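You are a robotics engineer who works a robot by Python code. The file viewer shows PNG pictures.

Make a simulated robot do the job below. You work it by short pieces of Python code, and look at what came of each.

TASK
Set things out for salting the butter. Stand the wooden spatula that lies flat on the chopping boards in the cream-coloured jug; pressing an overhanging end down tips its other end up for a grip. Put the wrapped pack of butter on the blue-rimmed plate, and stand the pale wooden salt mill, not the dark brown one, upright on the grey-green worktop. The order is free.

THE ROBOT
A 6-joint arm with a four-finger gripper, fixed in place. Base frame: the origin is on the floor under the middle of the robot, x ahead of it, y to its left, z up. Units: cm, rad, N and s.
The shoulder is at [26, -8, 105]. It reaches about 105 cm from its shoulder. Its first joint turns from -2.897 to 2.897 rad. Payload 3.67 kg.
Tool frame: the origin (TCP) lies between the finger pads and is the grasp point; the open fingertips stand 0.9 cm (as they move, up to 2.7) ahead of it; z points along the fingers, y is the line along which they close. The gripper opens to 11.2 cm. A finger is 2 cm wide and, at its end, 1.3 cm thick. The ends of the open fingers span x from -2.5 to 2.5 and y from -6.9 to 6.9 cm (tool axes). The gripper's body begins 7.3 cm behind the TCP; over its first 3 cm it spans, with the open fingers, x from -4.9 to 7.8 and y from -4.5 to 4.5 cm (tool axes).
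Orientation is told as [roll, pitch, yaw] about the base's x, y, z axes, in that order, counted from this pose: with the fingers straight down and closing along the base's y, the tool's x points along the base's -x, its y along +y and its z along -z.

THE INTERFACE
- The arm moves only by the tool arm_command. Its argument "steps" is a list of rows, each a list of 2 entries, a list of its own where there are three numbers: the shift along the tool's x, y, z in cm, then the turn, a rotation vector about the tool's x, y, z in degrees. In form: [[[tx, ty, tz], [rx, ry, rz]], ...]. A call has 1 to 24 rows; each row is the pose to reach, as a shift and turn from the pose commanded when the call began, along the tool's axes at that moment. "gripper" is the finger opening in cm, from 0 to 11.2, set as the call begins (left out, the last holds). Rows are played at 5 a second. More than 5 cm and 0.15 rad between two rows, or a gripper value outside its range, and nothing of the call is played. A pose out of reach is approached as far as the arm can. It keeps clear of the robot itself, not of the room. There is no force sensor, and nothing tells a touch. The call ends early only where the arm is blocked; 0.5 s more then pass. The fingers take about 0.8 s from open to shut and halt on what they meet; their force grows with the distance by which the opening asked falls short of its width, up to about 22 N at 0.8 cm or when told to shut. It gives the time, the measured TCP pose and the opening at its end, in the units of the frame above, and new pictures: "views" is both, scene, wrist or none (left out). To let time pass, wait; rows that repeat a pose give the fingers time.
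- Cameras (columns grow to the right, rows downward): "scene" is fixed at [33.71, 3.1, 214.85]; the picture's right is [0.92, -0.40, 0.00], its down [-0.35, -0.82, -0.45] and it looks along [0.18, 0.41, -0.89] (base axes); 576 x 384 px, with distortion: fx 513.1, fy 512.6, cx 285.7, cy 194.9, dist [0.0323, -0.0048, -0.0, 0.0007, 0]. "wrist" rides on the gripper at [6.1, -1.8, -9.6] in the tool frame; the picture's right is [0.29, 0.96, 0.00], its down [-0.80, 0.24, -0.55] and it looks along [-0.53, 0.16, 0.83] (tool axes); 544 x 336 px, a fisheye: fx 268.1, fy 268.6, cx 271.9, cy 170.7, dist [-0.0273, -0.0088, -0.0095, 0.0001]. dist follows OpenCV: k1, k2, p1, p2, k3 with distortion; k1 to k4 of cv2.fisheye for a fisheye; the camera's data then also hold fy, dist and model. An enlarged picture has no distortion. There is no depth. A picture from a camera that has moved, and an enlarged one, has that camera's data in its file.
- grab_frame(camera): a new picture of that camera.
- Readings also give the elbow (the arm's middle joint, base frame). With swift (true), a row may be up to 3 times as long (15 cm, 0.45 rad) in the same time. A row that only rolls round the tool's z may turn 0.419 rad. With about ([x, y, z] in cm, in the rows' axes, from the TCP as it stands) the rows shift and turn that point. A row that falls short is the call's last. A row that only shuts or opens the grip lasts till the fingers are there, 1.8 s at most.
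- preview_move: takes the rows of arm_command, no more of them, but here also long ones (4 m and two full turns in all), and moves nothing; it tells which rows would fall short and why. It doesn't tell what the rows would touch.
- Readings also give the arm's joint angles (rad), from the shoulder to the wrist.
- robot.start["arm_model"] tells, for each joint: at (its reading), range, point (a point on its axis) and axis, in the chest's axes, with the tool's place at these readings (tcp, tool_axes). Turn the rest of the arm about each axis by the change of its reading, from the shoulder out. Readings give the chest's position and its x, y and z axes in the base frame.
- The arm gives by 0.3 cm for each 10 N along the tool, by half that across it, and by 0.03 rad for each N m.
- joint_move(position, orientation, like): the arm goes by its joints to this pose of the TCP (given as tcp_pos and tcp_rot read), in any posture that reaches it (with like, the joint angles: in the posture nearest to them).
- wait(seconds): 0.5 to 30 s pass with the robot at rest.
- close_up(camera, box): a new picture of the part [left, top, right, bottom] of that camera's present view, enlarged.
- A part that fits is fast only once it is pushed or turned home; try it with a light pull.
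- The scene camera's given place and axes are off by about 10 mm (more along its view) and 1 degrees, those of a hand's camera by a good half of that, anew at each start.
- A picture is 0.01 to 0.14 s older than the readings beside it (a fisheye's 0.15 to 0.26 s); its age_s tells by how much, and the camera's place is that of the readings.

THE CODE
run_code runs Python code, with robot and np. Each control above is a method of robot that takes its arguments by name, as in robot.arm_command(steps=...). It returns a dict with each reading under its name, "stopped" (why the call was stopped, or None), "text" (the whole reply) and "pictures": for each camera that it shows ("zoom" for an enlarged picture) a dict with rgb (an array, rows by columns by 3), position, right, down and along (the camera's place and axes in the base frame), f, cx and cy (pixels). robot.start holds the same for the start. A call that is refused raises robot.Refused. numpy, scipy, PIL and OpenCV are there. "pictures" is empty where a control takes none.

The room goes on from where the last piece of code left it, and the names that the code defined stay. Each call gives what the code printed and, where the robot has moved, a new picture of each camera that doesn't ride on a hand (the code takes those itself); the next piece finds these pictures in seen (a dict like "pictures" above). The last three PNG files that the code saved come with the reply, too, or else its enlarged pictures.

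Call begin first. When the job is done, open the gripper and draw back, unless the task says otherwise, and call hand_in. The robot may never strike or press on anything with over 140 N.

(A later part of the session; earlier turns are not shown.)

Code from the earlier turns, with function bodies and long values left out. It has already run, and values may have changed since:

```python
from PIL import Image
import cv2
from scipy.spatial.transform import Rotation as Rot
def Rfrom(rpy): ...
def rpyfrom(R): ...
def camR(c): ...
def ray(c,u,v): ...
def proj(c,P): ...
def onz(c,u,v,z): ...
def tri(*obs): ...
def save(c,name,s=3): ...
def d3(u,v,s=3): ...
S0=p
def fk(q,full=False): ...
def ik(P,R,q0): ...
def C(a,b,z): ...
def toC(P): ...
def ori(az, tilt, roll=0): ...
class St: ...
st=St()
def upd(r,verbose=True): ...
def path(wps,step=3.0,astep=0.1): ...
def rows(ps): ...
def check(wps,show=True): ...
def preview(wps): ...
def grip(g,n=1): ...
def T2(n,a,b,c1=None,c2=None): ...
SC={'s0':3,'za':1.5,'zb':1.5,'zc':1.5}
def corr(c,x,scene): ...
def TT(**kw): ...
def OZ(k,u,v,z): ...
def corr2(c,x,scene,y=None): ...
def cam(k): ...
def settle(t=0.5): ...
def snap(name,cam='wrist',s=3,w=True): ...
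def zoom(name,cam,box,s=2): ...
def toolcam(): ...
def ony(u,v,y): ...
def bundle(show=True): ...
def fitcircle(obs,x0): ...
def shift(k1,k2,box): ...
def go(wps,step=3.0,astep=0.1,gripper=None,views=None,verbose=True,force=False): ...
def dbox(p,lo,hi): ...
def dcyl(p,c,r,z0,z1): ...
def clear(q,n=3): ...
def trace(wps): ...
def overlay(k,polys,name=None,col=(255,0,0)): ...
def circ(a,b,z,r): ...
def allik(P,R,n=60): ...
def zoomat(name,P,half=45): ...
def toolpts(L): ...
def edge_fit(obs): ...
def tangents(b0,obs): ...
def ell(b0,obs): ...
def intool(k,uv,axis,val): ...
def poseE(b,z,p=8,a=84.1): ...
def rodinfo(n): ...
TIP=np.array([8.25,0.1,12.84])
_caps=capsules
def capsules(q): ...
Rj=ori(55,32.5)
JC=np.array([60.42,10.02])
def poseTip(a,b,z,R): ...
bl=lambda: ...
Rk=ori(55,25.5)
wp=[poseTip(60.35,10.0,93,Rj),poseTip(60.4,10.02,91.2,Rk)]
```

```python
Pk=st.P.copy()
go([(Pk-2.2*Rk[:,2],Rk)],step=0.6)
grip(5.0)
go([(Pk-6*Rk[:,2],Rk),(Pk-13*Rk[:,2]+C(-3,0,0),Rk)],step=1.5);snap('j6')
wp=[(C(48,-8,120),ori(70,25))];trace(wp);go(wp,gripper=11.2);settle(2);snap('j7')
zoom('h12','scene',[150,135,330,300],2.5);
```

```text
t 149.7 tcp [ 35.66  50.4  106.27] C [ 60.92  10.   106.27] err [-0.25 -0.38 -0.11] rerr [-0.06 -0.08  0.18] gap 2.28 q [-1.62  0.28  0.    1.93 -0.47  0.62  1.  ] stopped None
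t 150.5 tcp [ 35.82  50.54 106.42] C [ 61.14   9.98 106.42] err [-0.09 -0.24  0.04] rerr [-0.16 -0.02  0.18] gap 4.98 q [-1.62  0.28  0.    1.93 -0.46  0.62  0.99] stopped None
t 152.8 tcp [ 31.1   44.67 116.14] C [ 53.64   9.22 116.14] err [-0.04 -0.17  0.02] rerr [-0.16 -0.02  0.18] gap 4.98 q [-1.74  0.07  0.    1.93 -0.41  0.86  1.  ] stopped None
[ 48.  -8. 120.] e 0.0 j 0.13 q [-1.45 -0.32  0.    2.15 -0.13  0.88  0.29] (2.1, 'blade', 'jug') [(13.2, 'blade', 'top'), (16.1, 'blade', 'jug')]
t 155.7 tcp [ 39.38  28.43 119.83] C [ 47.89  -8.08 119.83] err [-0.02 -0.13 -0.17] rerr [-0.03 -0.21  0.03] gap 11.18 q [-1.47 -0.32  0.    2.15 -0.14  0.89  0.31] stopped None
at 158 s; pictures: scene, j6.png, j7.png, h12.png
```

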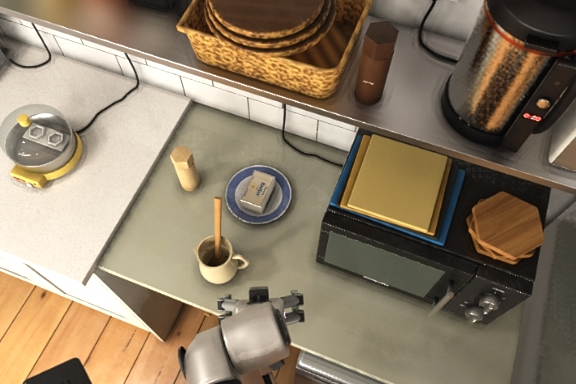

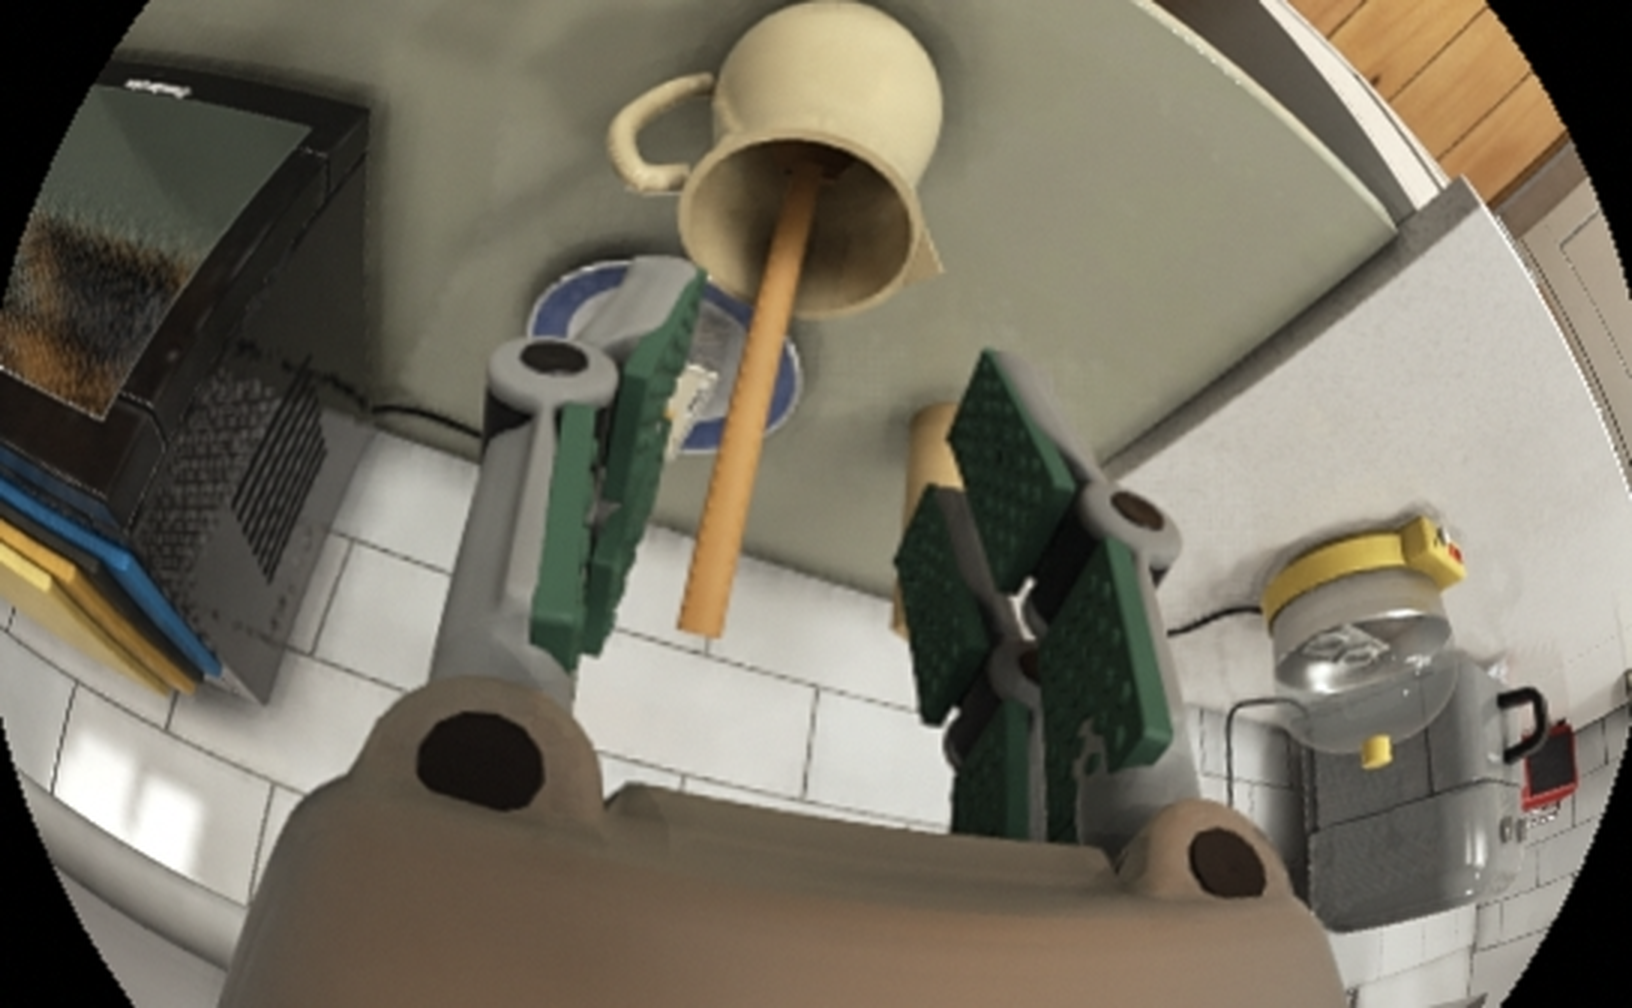

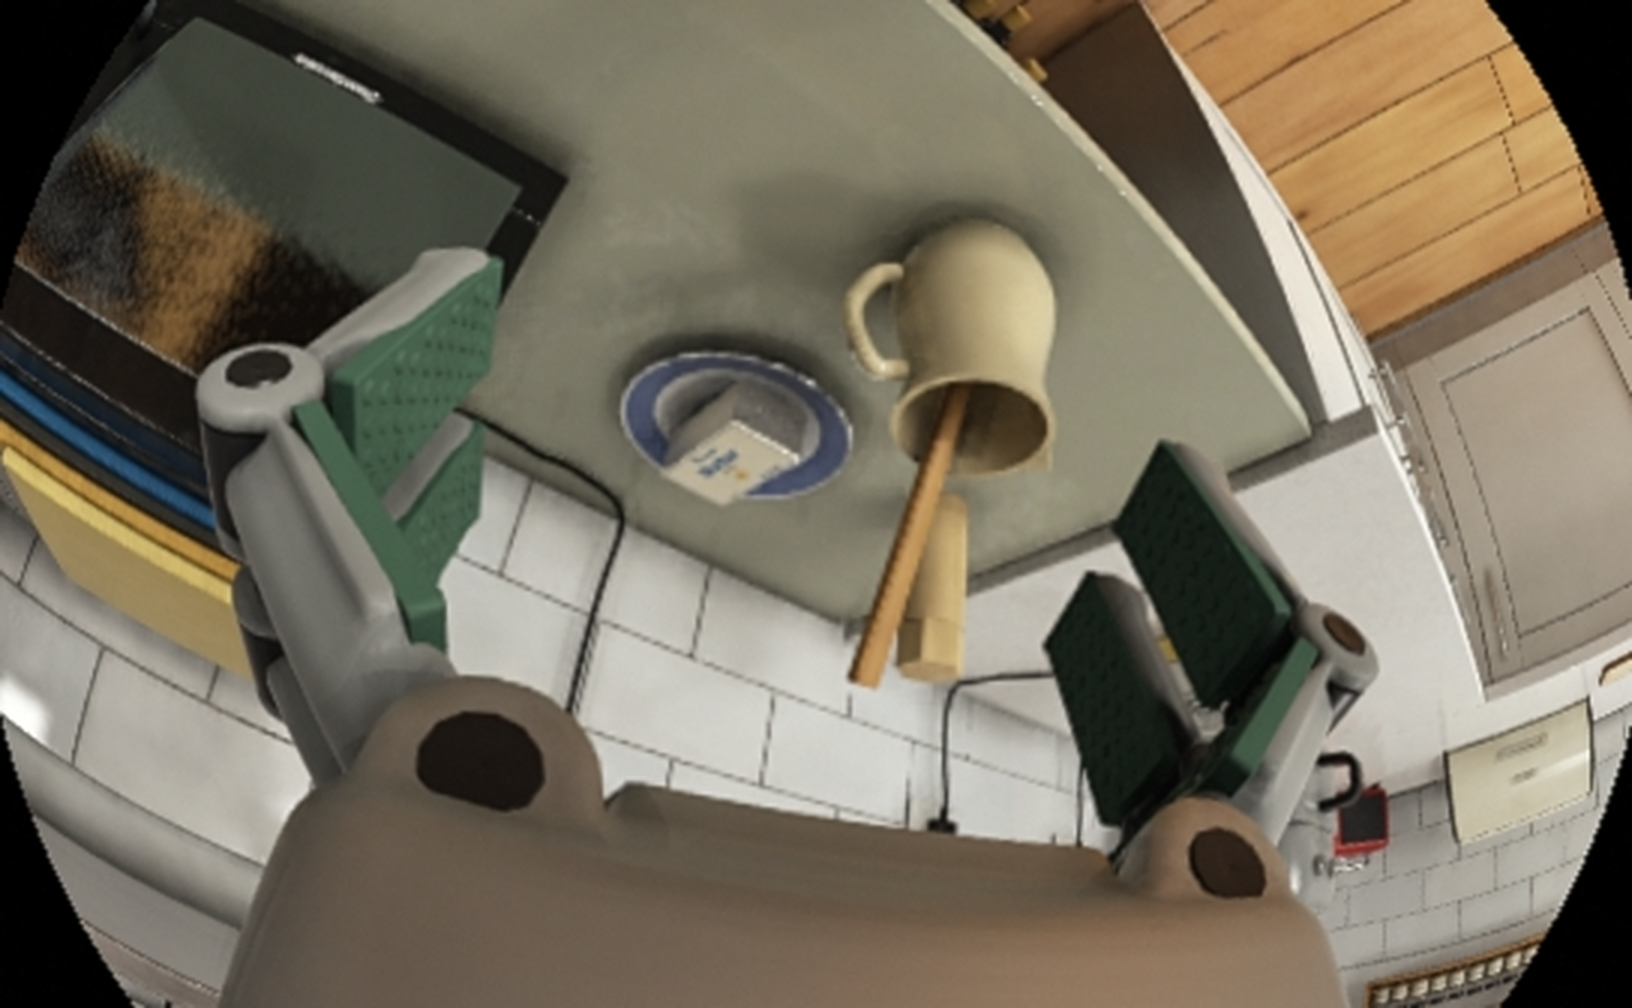

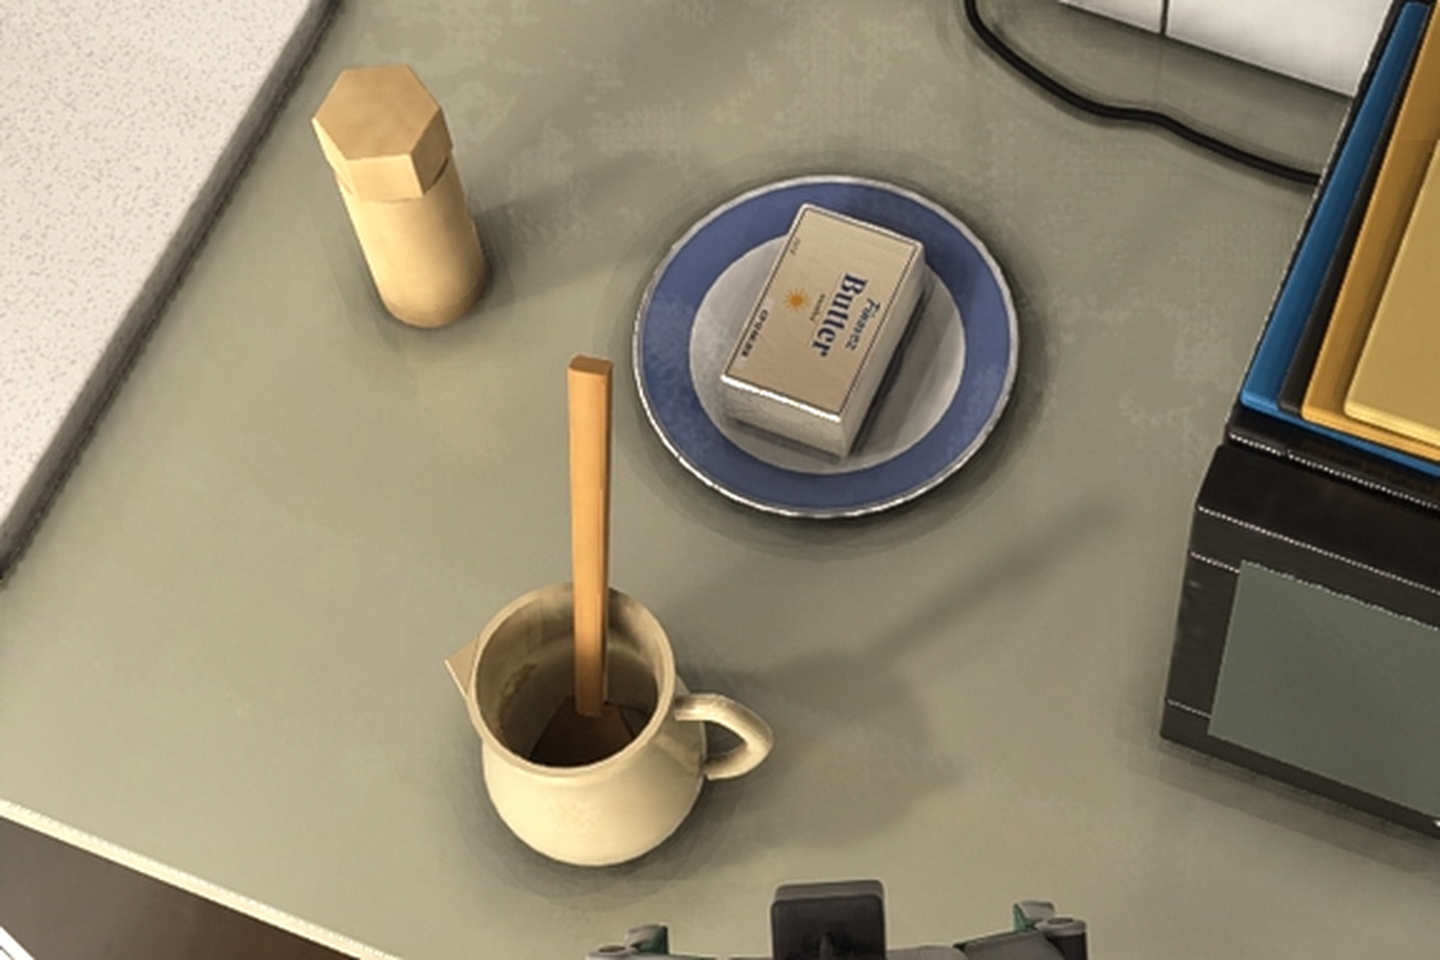

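```python
top=TT(h12=(591,365),j6=(700,633),j7=(864,684));nk=TT(h12=(591,714),j6=(809,168));print(top,nk)
d=top[0]-nk[0];print('len',np.linalg.norm(d),'lean',np.degrees(np.arccos(d[2]/np.linalg.norm(d))),'tip',top[0]-d/np.linalg.norm(d)*26)
go([(C(42,-25,130),ori(45,15))]);settle(8)
zoom('h13','scene',[150,135,330,300],2.5)
print(shift('h12','h13',(660,400,780,560)))
c=snap('s1','scene',2,w=False)
a=cv2.GaussianBlur(S0['rgb'].astype(np.float32),(5,5),0);b=cv2.GaussianBlur(c['rgb'].astype(np.float32),(5,5),0)
b*=np.median(a)/np.median(b)
Image.fromarray(np.clip(np.abs(a-b)*3,0,255).astype(np.uint8)).resize((1152,768)).save('diff.png')
```

```text
(array([ 68.92,  11.44, 112.69]), array([0.04, 0.06, 0.06])) (array([60.5 ,  9.63, 97.57]), array([0.08, 0.08]))
len 17.40561035881878 lean 29.647192649729547 tip [56.35  8.74 90.1 ]
t 160.1 tcp [ 47.15  12.15 129.94] C [ 41.76 -25.04 129.94] err [-0.14 -0.2  -0.06] rerr [0.09 0.07 0.35] gap 11.18 q [-1.06 -0.45  0.    1.93 -0.07  1.42  0.28] stopped None
(array([-0.05, -0.05]), 1.0)
at 168 s; pictures: scene, h13.png, s1.png, diff.png
```

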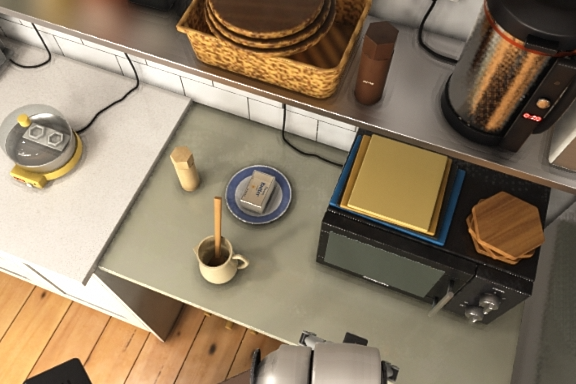

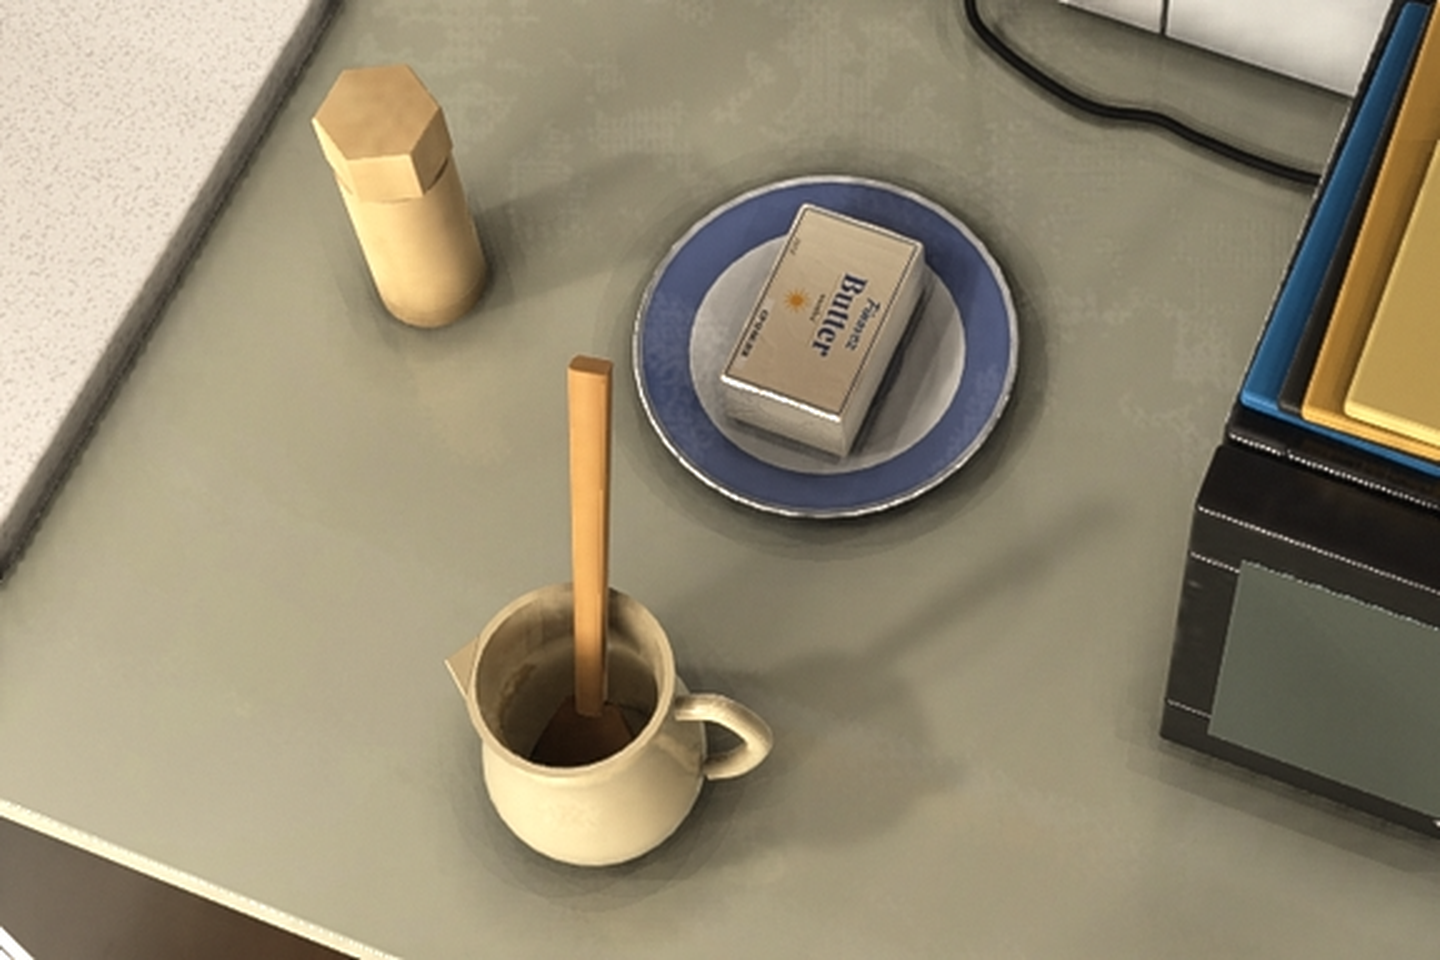

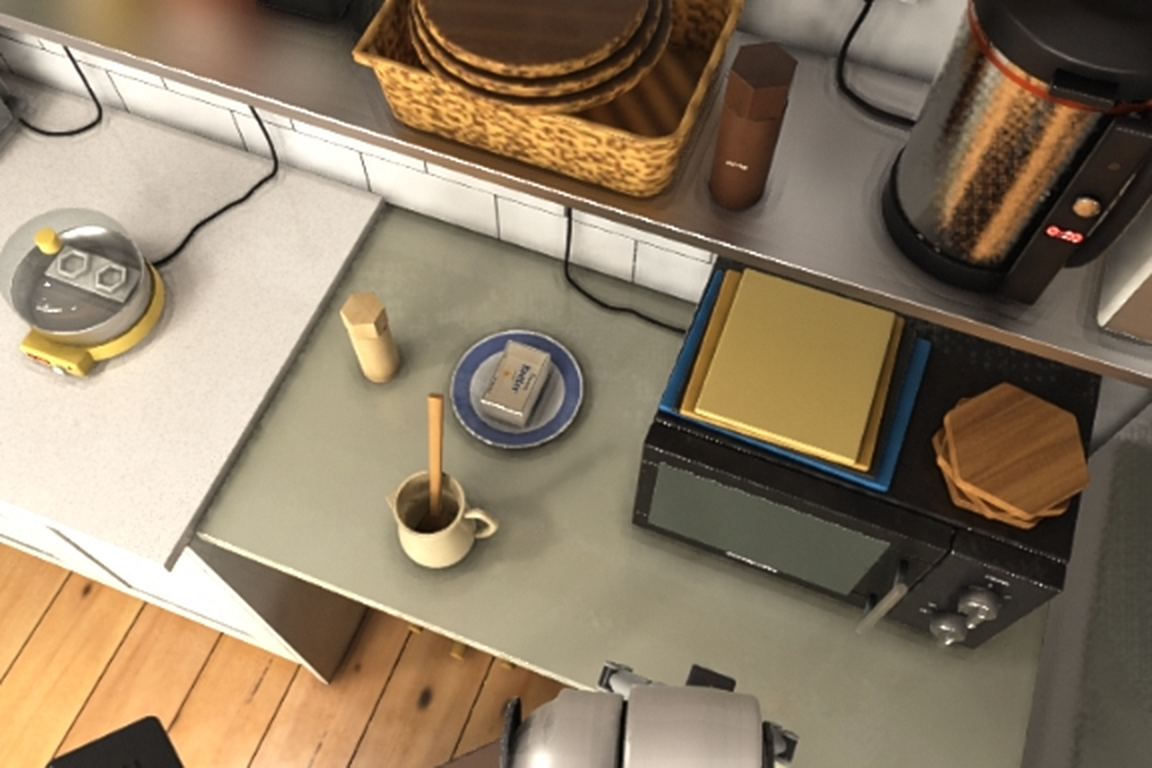

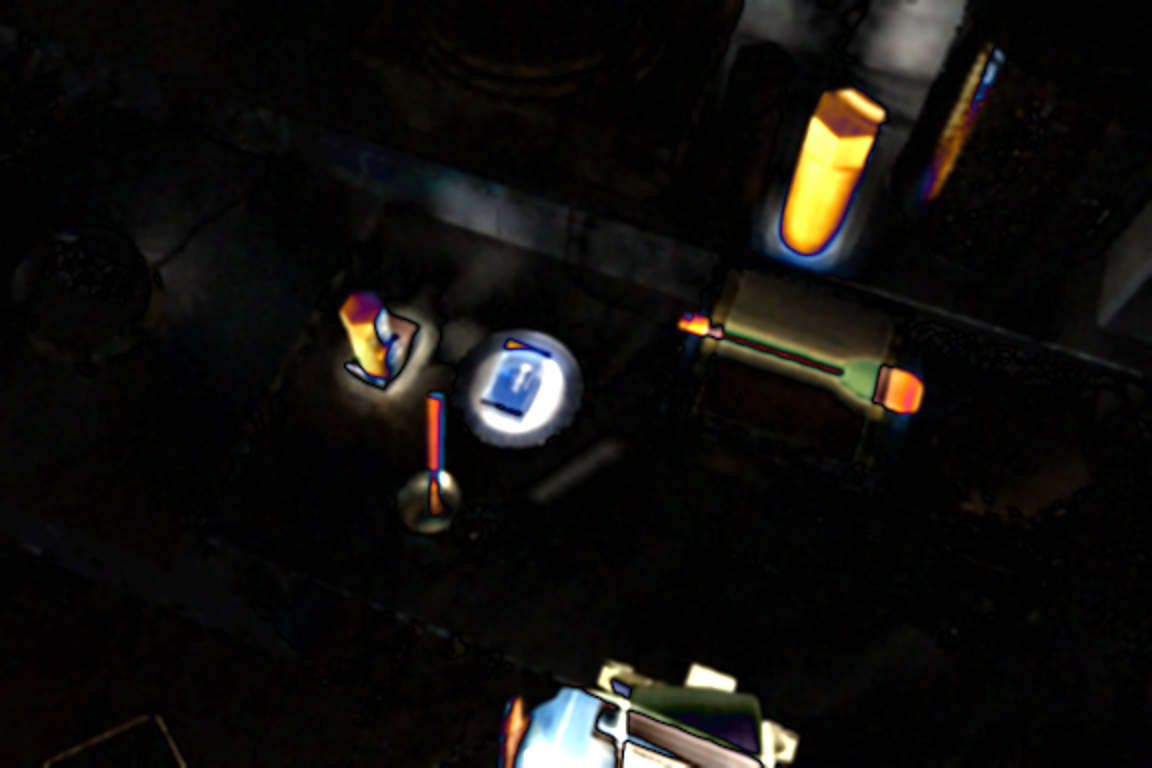

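```python
capsules=_caps
def rodline(obs):
    N=[];D=[]
    for k,p1_,p2_ in obs:
        c=cam(k);o=toC(c['position']);n=np.cross(toC(ray(c,*d3(*p1_,SC[k]))),toC(ray(c,*d3(*p2_,SC[k]))));n/=np.linalg.norm(n);N.append(n);D.append(n@o)
    N=np.array(N);D=np.array(D)
    out=[]
    for z in (101.4,110):
        x=np.linalg.lstsq(N[:,:2],D-N[:,2]*z,rcond=None)[0];out.append(np.r_[x,z])
    return out
print(rodline([('h12',(591,380),(591,700)),('j6',(701,625),(803,180)),('j7',(865,675),(958,395))]))
U=np.array([0.461,0.100,0.882]);G=np.array([66.7,10.96,108.5])
Rr_=ori(57.6,20);Pr=C(*G)-0.6*Rr_[:,2]
wp=[(C(52,0,124),Rr_),(Pr-10*Rr_[:,2]+C(-2,-0.4,0),Rr_),(Pr-5*Rr_[:,2],Rr_)]
trace(wp+[(Pr,Rr_)]);go(wp[:2],gripper=4.5);go(wp[2:],step=1.5);snap('k1')
overlay('k1',[[C(*(G+U*4.8)),C(*(G-U*12))],circ(*JC,101.4,3.7)])
```

```text
[array([ 62.94,  10.13, 101.4 ]), array([ 67.47,  11.08, 110.  ])]
[ 52.  -0. 124.] e 0.0 j 0.08 q [-1.58 -0.09  0.    1.84 -0.21  1.1   0.65] (26.1, 'body', 'mw') [(26.1, 'body', 'mw'), (26.2, 'hand', 'mw')]
[ 61.16   9.79 118.46] e 0.0 j 0.07 q [-1.59  0.23  0.    1.61 -0.22  1.02  0.67] (19.0, 'body', 'shelf') [(19.0, 'body', 'shelf'), (19.4, 'hand', 'shelf')]
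[ 64.83  10.56 113.76] e 0.0 j 0.03 q [-1.55  0.33  0.    1.59 -0.22  0.93  0.65] (16.4, 'cam', 'jug') [(16.4, 'cam', 'jug'), (16.8, 'body', 'jug')]
[ 66.5   10.92 109.06] e 0.0 j 0.05 q [-1.54  0.4   0.    1.62 -0.24  0.83  0.66] (11.7, 'cam', 'jug') [(11.7, 'cam', 'jug'), (12.1, 'body', 'jug')]
t 172.2 tcp [ 35.84  50.13 118.51] C [ 60.86   9.68 118.51] err [-0.13 -0.29  0.05] rerr [ 0.04  0.29 -0.03] gap 4.45 q [-1.59  0.23  0.    1.61 -0.22  1.02  0.68] stopped None
t 173.7 tcp [ 37.85  53.45 113.72] C [ 64.63  10.58 113.72] err [-0.15 -0.12 -0.04] rerr [-0.05  0.35 -0.03] gap 4.45 q [-1.56  0.33  0.    1.6  -0.22  0.93  0.66] stopped None
at 174 s; pictures: scene, k1.png
```

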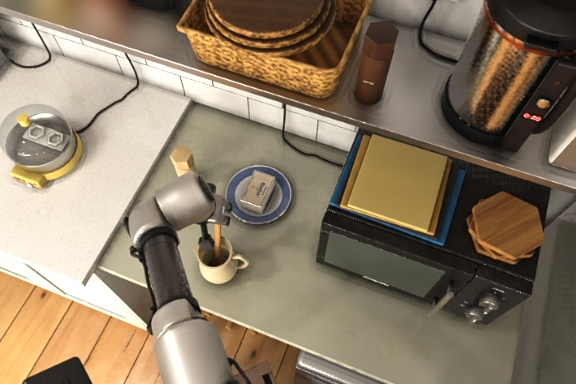

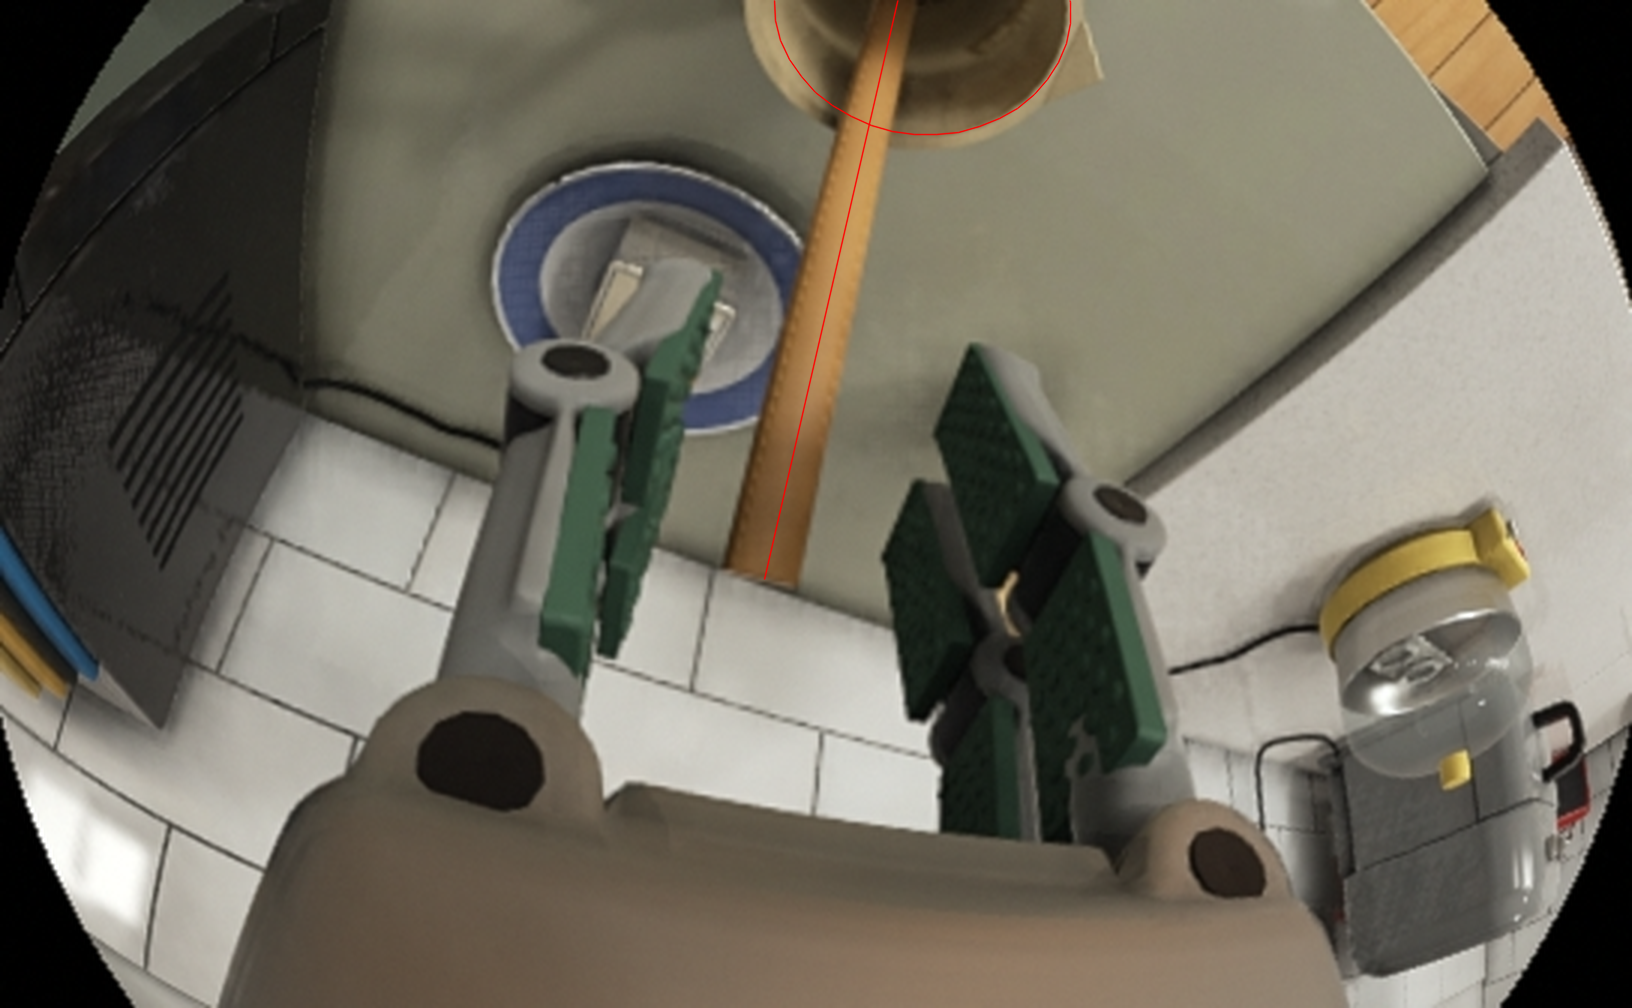

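```python
Pr=Pr+C(0.12,-0.03,0)
go([(Pr,Rr_)],step=1.0);grip(2.3);snap('k2');grip(0.8,4);snap('k3')
T0=np.array([68.92,11.44,112.69])-26*U
TIP2=Rr_.T@(C(*T0)-st.mP);U2=Rr_.T@C(*U);print(T0,TIP2,U2)
```

```text
t 175.7 tcp [ 38.95  54.7  109.04] C [ 66.3   10.67 109.04] err [-0.08 -0.38 -0.02] rerr [-0.15  0.41 -0.15] gap 4.45 q [-1.54  0.39  0.    1.63 -0.23  0.83  0.67] stopped None
t 176.5 tcp [ 38.88  54.87 109.03] C [ 66.37  10.84 109.03] err [-0.15 -0.21 -0.03] rerr [-0.23 -0.04 -0.02] gap 2.23 q [-1.54  0.39  0.    1.62 -0.24  0.84  0.67] stopped None
t 178.4 tcp [ 38.92  54.95 108.99] C [ 66.45  10.87 108.99] err [-0.11 -0.13 -0.07] rerr [-0.23  0.08 -0.15] gap 1.4 q [-1.54  0.39  0.    1.63 -0.24  0.84  0.67] stopped None
[56.93  8.84 89.76] [15.72  0.03 14.74] [-0.74  0.   -0.67]
at 179 s; pictures: scene, k2.png, k3.png
```

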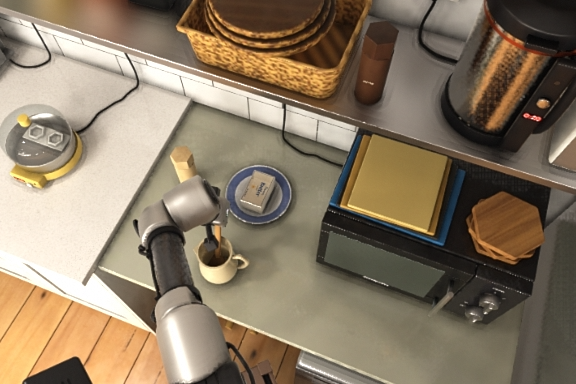

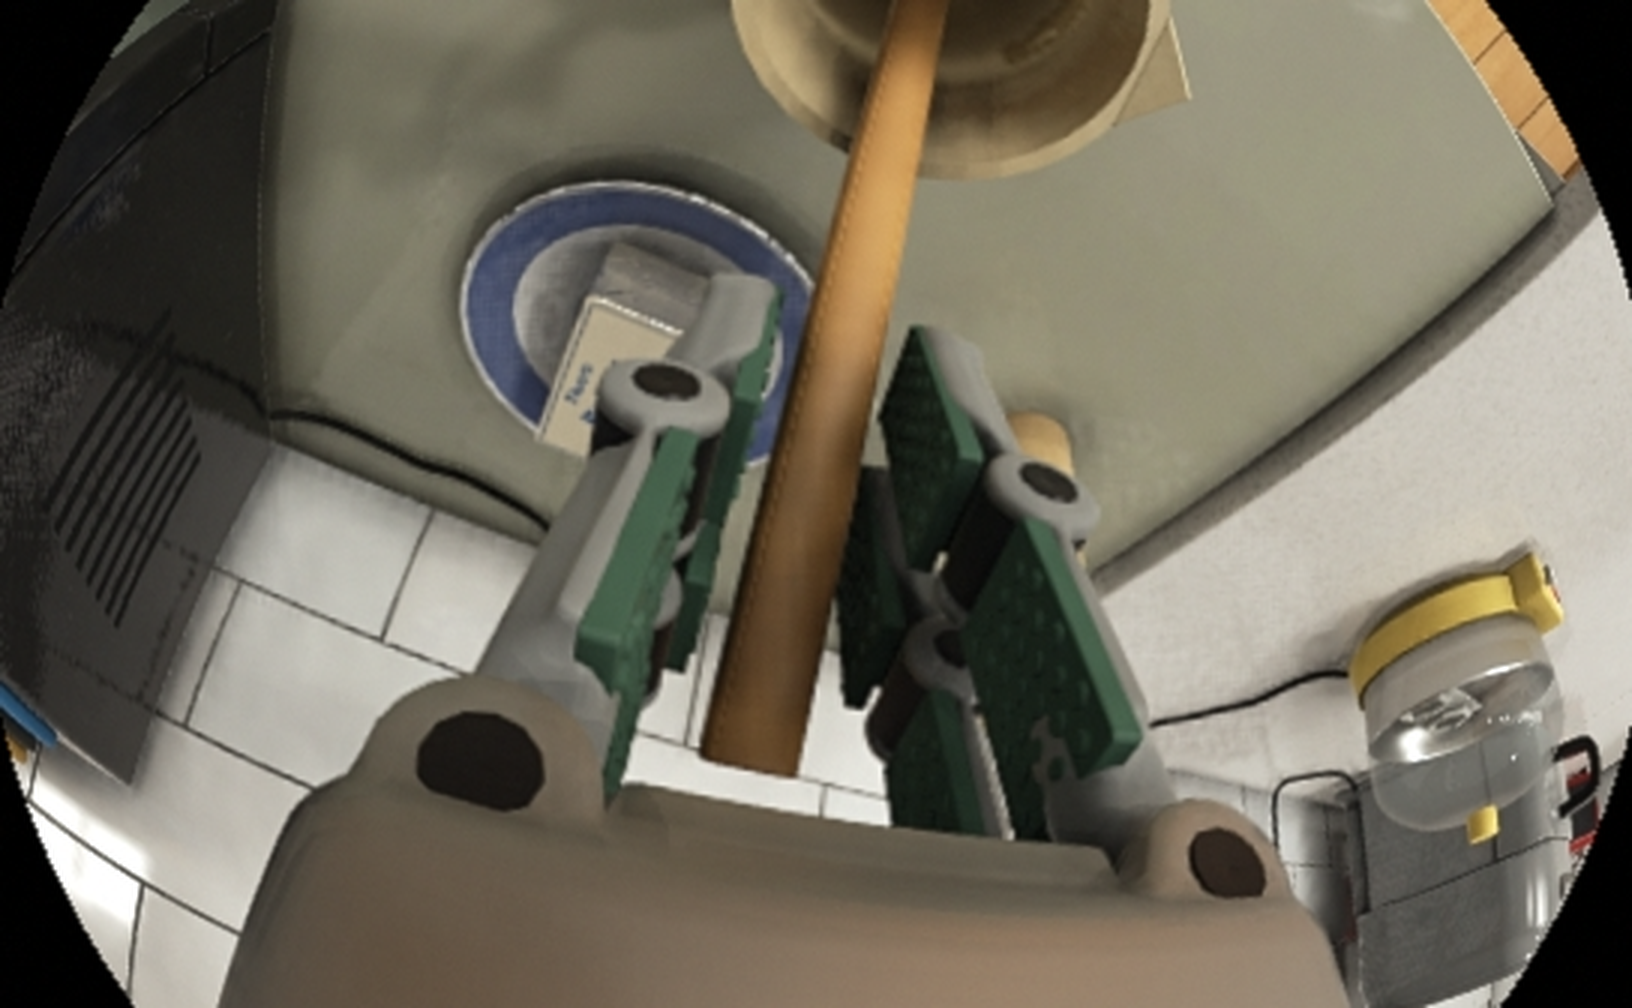

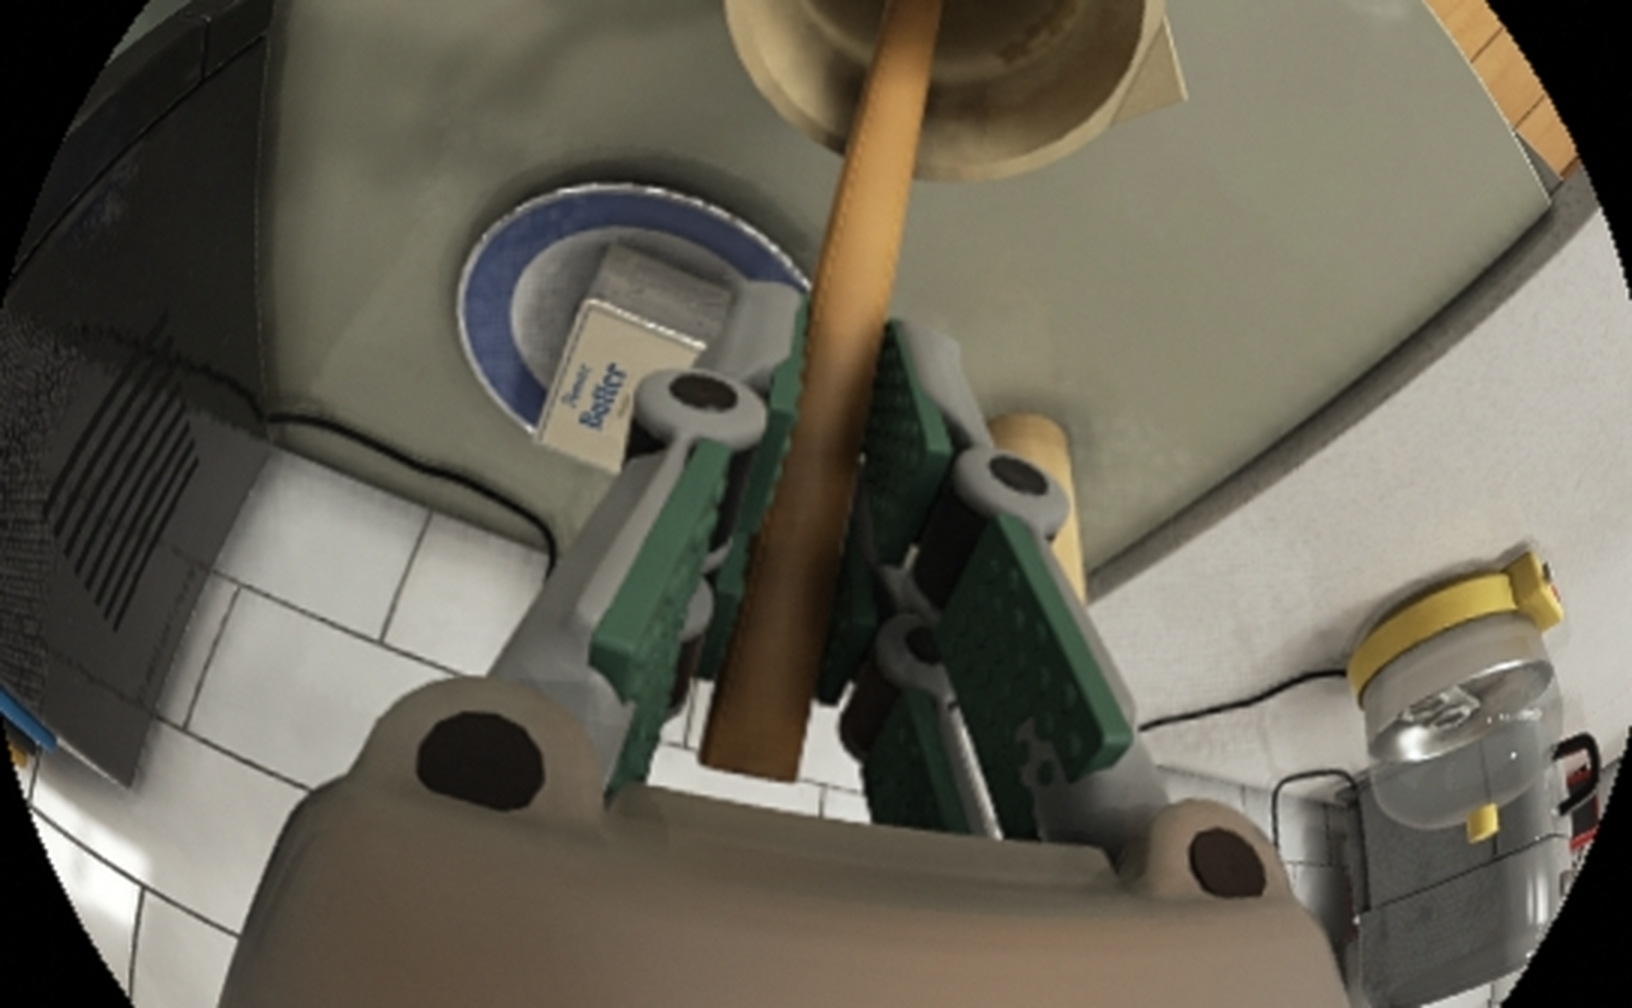

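```python
TIP2=Rr_.T@(C(*T0)-st.P)
fw=np.array([np.cos(np.radians(12.2)),np.sin(np.radians(12.2))])
J2=T0[:2]-fw*((T0[:2]-JC)@fw);print(J2,JC,(T0[:2]-JC)@fw)
J2=(J2+JC)/2
def seat(r,z,lean):
    R=ori(57.6,20+28.1-lean);p_=J2+fw*r;return (C(p_[0],p_[1],z)-R@TIP2,R)
wp=[seat(-2.6,90.6,22),seat(0,90.6,10),seat(1.0,90.3,7.3)]
trace(wp);go(wp,step=0.5,astep=0.025);snap('k4')
for z in (90.0,89.75,89.55,89.35,89.15,88.95,88.75):
    go([seat(1.0,z,7.3)],verbose=False);snap('k5')
    s1=shift('k4','k5',(690,700,830,800));s2=shift('k4','k5',(1000,40,1200,260))
    dz=st.mP[2]-st.P[2]
    print(z,round(dz,2),s1,s2,np.degrees(Rot.from_matrix(st.mR@st.R.T).as_rotvec()),st.last['finger_gap'])
    if dz>0.2 or np.abs(s1[0]).max()>0.7: break
zoom('h14','scene',[150,135,330,300],2.5);print('jug',shift('h12','h14',(800,810,940,1040)))
```

```text
[60.51  9.61] [60.42 10.02] -3.656635067298693
[ 65.55  10.87 110.85] e 0.0 j 0.07 q [-1.56  0.32  0.    1.73 -0.36  0.72  0.79] (12.1, 'cam', 'jug') [(12.5, 'cam', 'jug'), (13.1, 'body', 'jug')]
[ 63.81  10.49 112.03] e 0.0 j 0.19 q [-1.59  0.21  0.    1.99 -0.8   0.5   1.22] (11.7, 'cam', 'jug') [(11.7, 'cam', 'jug'), (12.5, 'body', 'jug')]
[ 63.8   10.49 111.86] e 0.0 j 0.16 q [-1.59  0.2   0.    2.05 -0.97  0.45  1.38] (11.0, 'cam', 'jug') [(11.0, 'cam', 'jug'), (11.9, 'body', 'jug')]
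t 182.5 tcp [ 37.06  52.64 111.83] C [ 63.5   10.57 111.83] err [-0.27 -0.15 -0.03] rerr [-0.25  0.26  0.11] gap 1.4 q [-1.6   0.19  0.    2.05 -0.94  0.46  1.36] stopped None
90.0 0.05 (array([-0.05,  0.05]), 1.0) (array([0.45, 1.65]), 0.99) [-0.34  0.32 -0.12] 1.4
89.75 0.06 (array([-0.05,  0.05]), 1.0) (array([1.45, 4.65]), 0.97) [-0.34  0.32 -0.12] 1.4
89.55 0.1 (array([-0.05,  0.05]), 1.0) (array([1.55, 5.75]), 0.96) [-0.34  0.32 -0.06] 1.4
89.35 -0.0 (array([-0.05,  0.05]), 1.0) (array([0.85, 8.35]), 0.94) [-0.3   0.29 -0.06] 1.4
89.15 0.18 (array([-0.05,  0.05]), 1.0) (array([1.15, 8.35]), 0.94) [-0.32  0.25 -0.04] 1.4
88.95 0.37 (array([-0.05,  0.15]), 1.0) (array([1.45, 8.35]), 0.93) [-0.11  0.38  0.09] 1.4
jug (array([ 0.25, -0.15]), 0.99)
at 189 s; pictures: scene, k4.png, k5.png, h14.png
```

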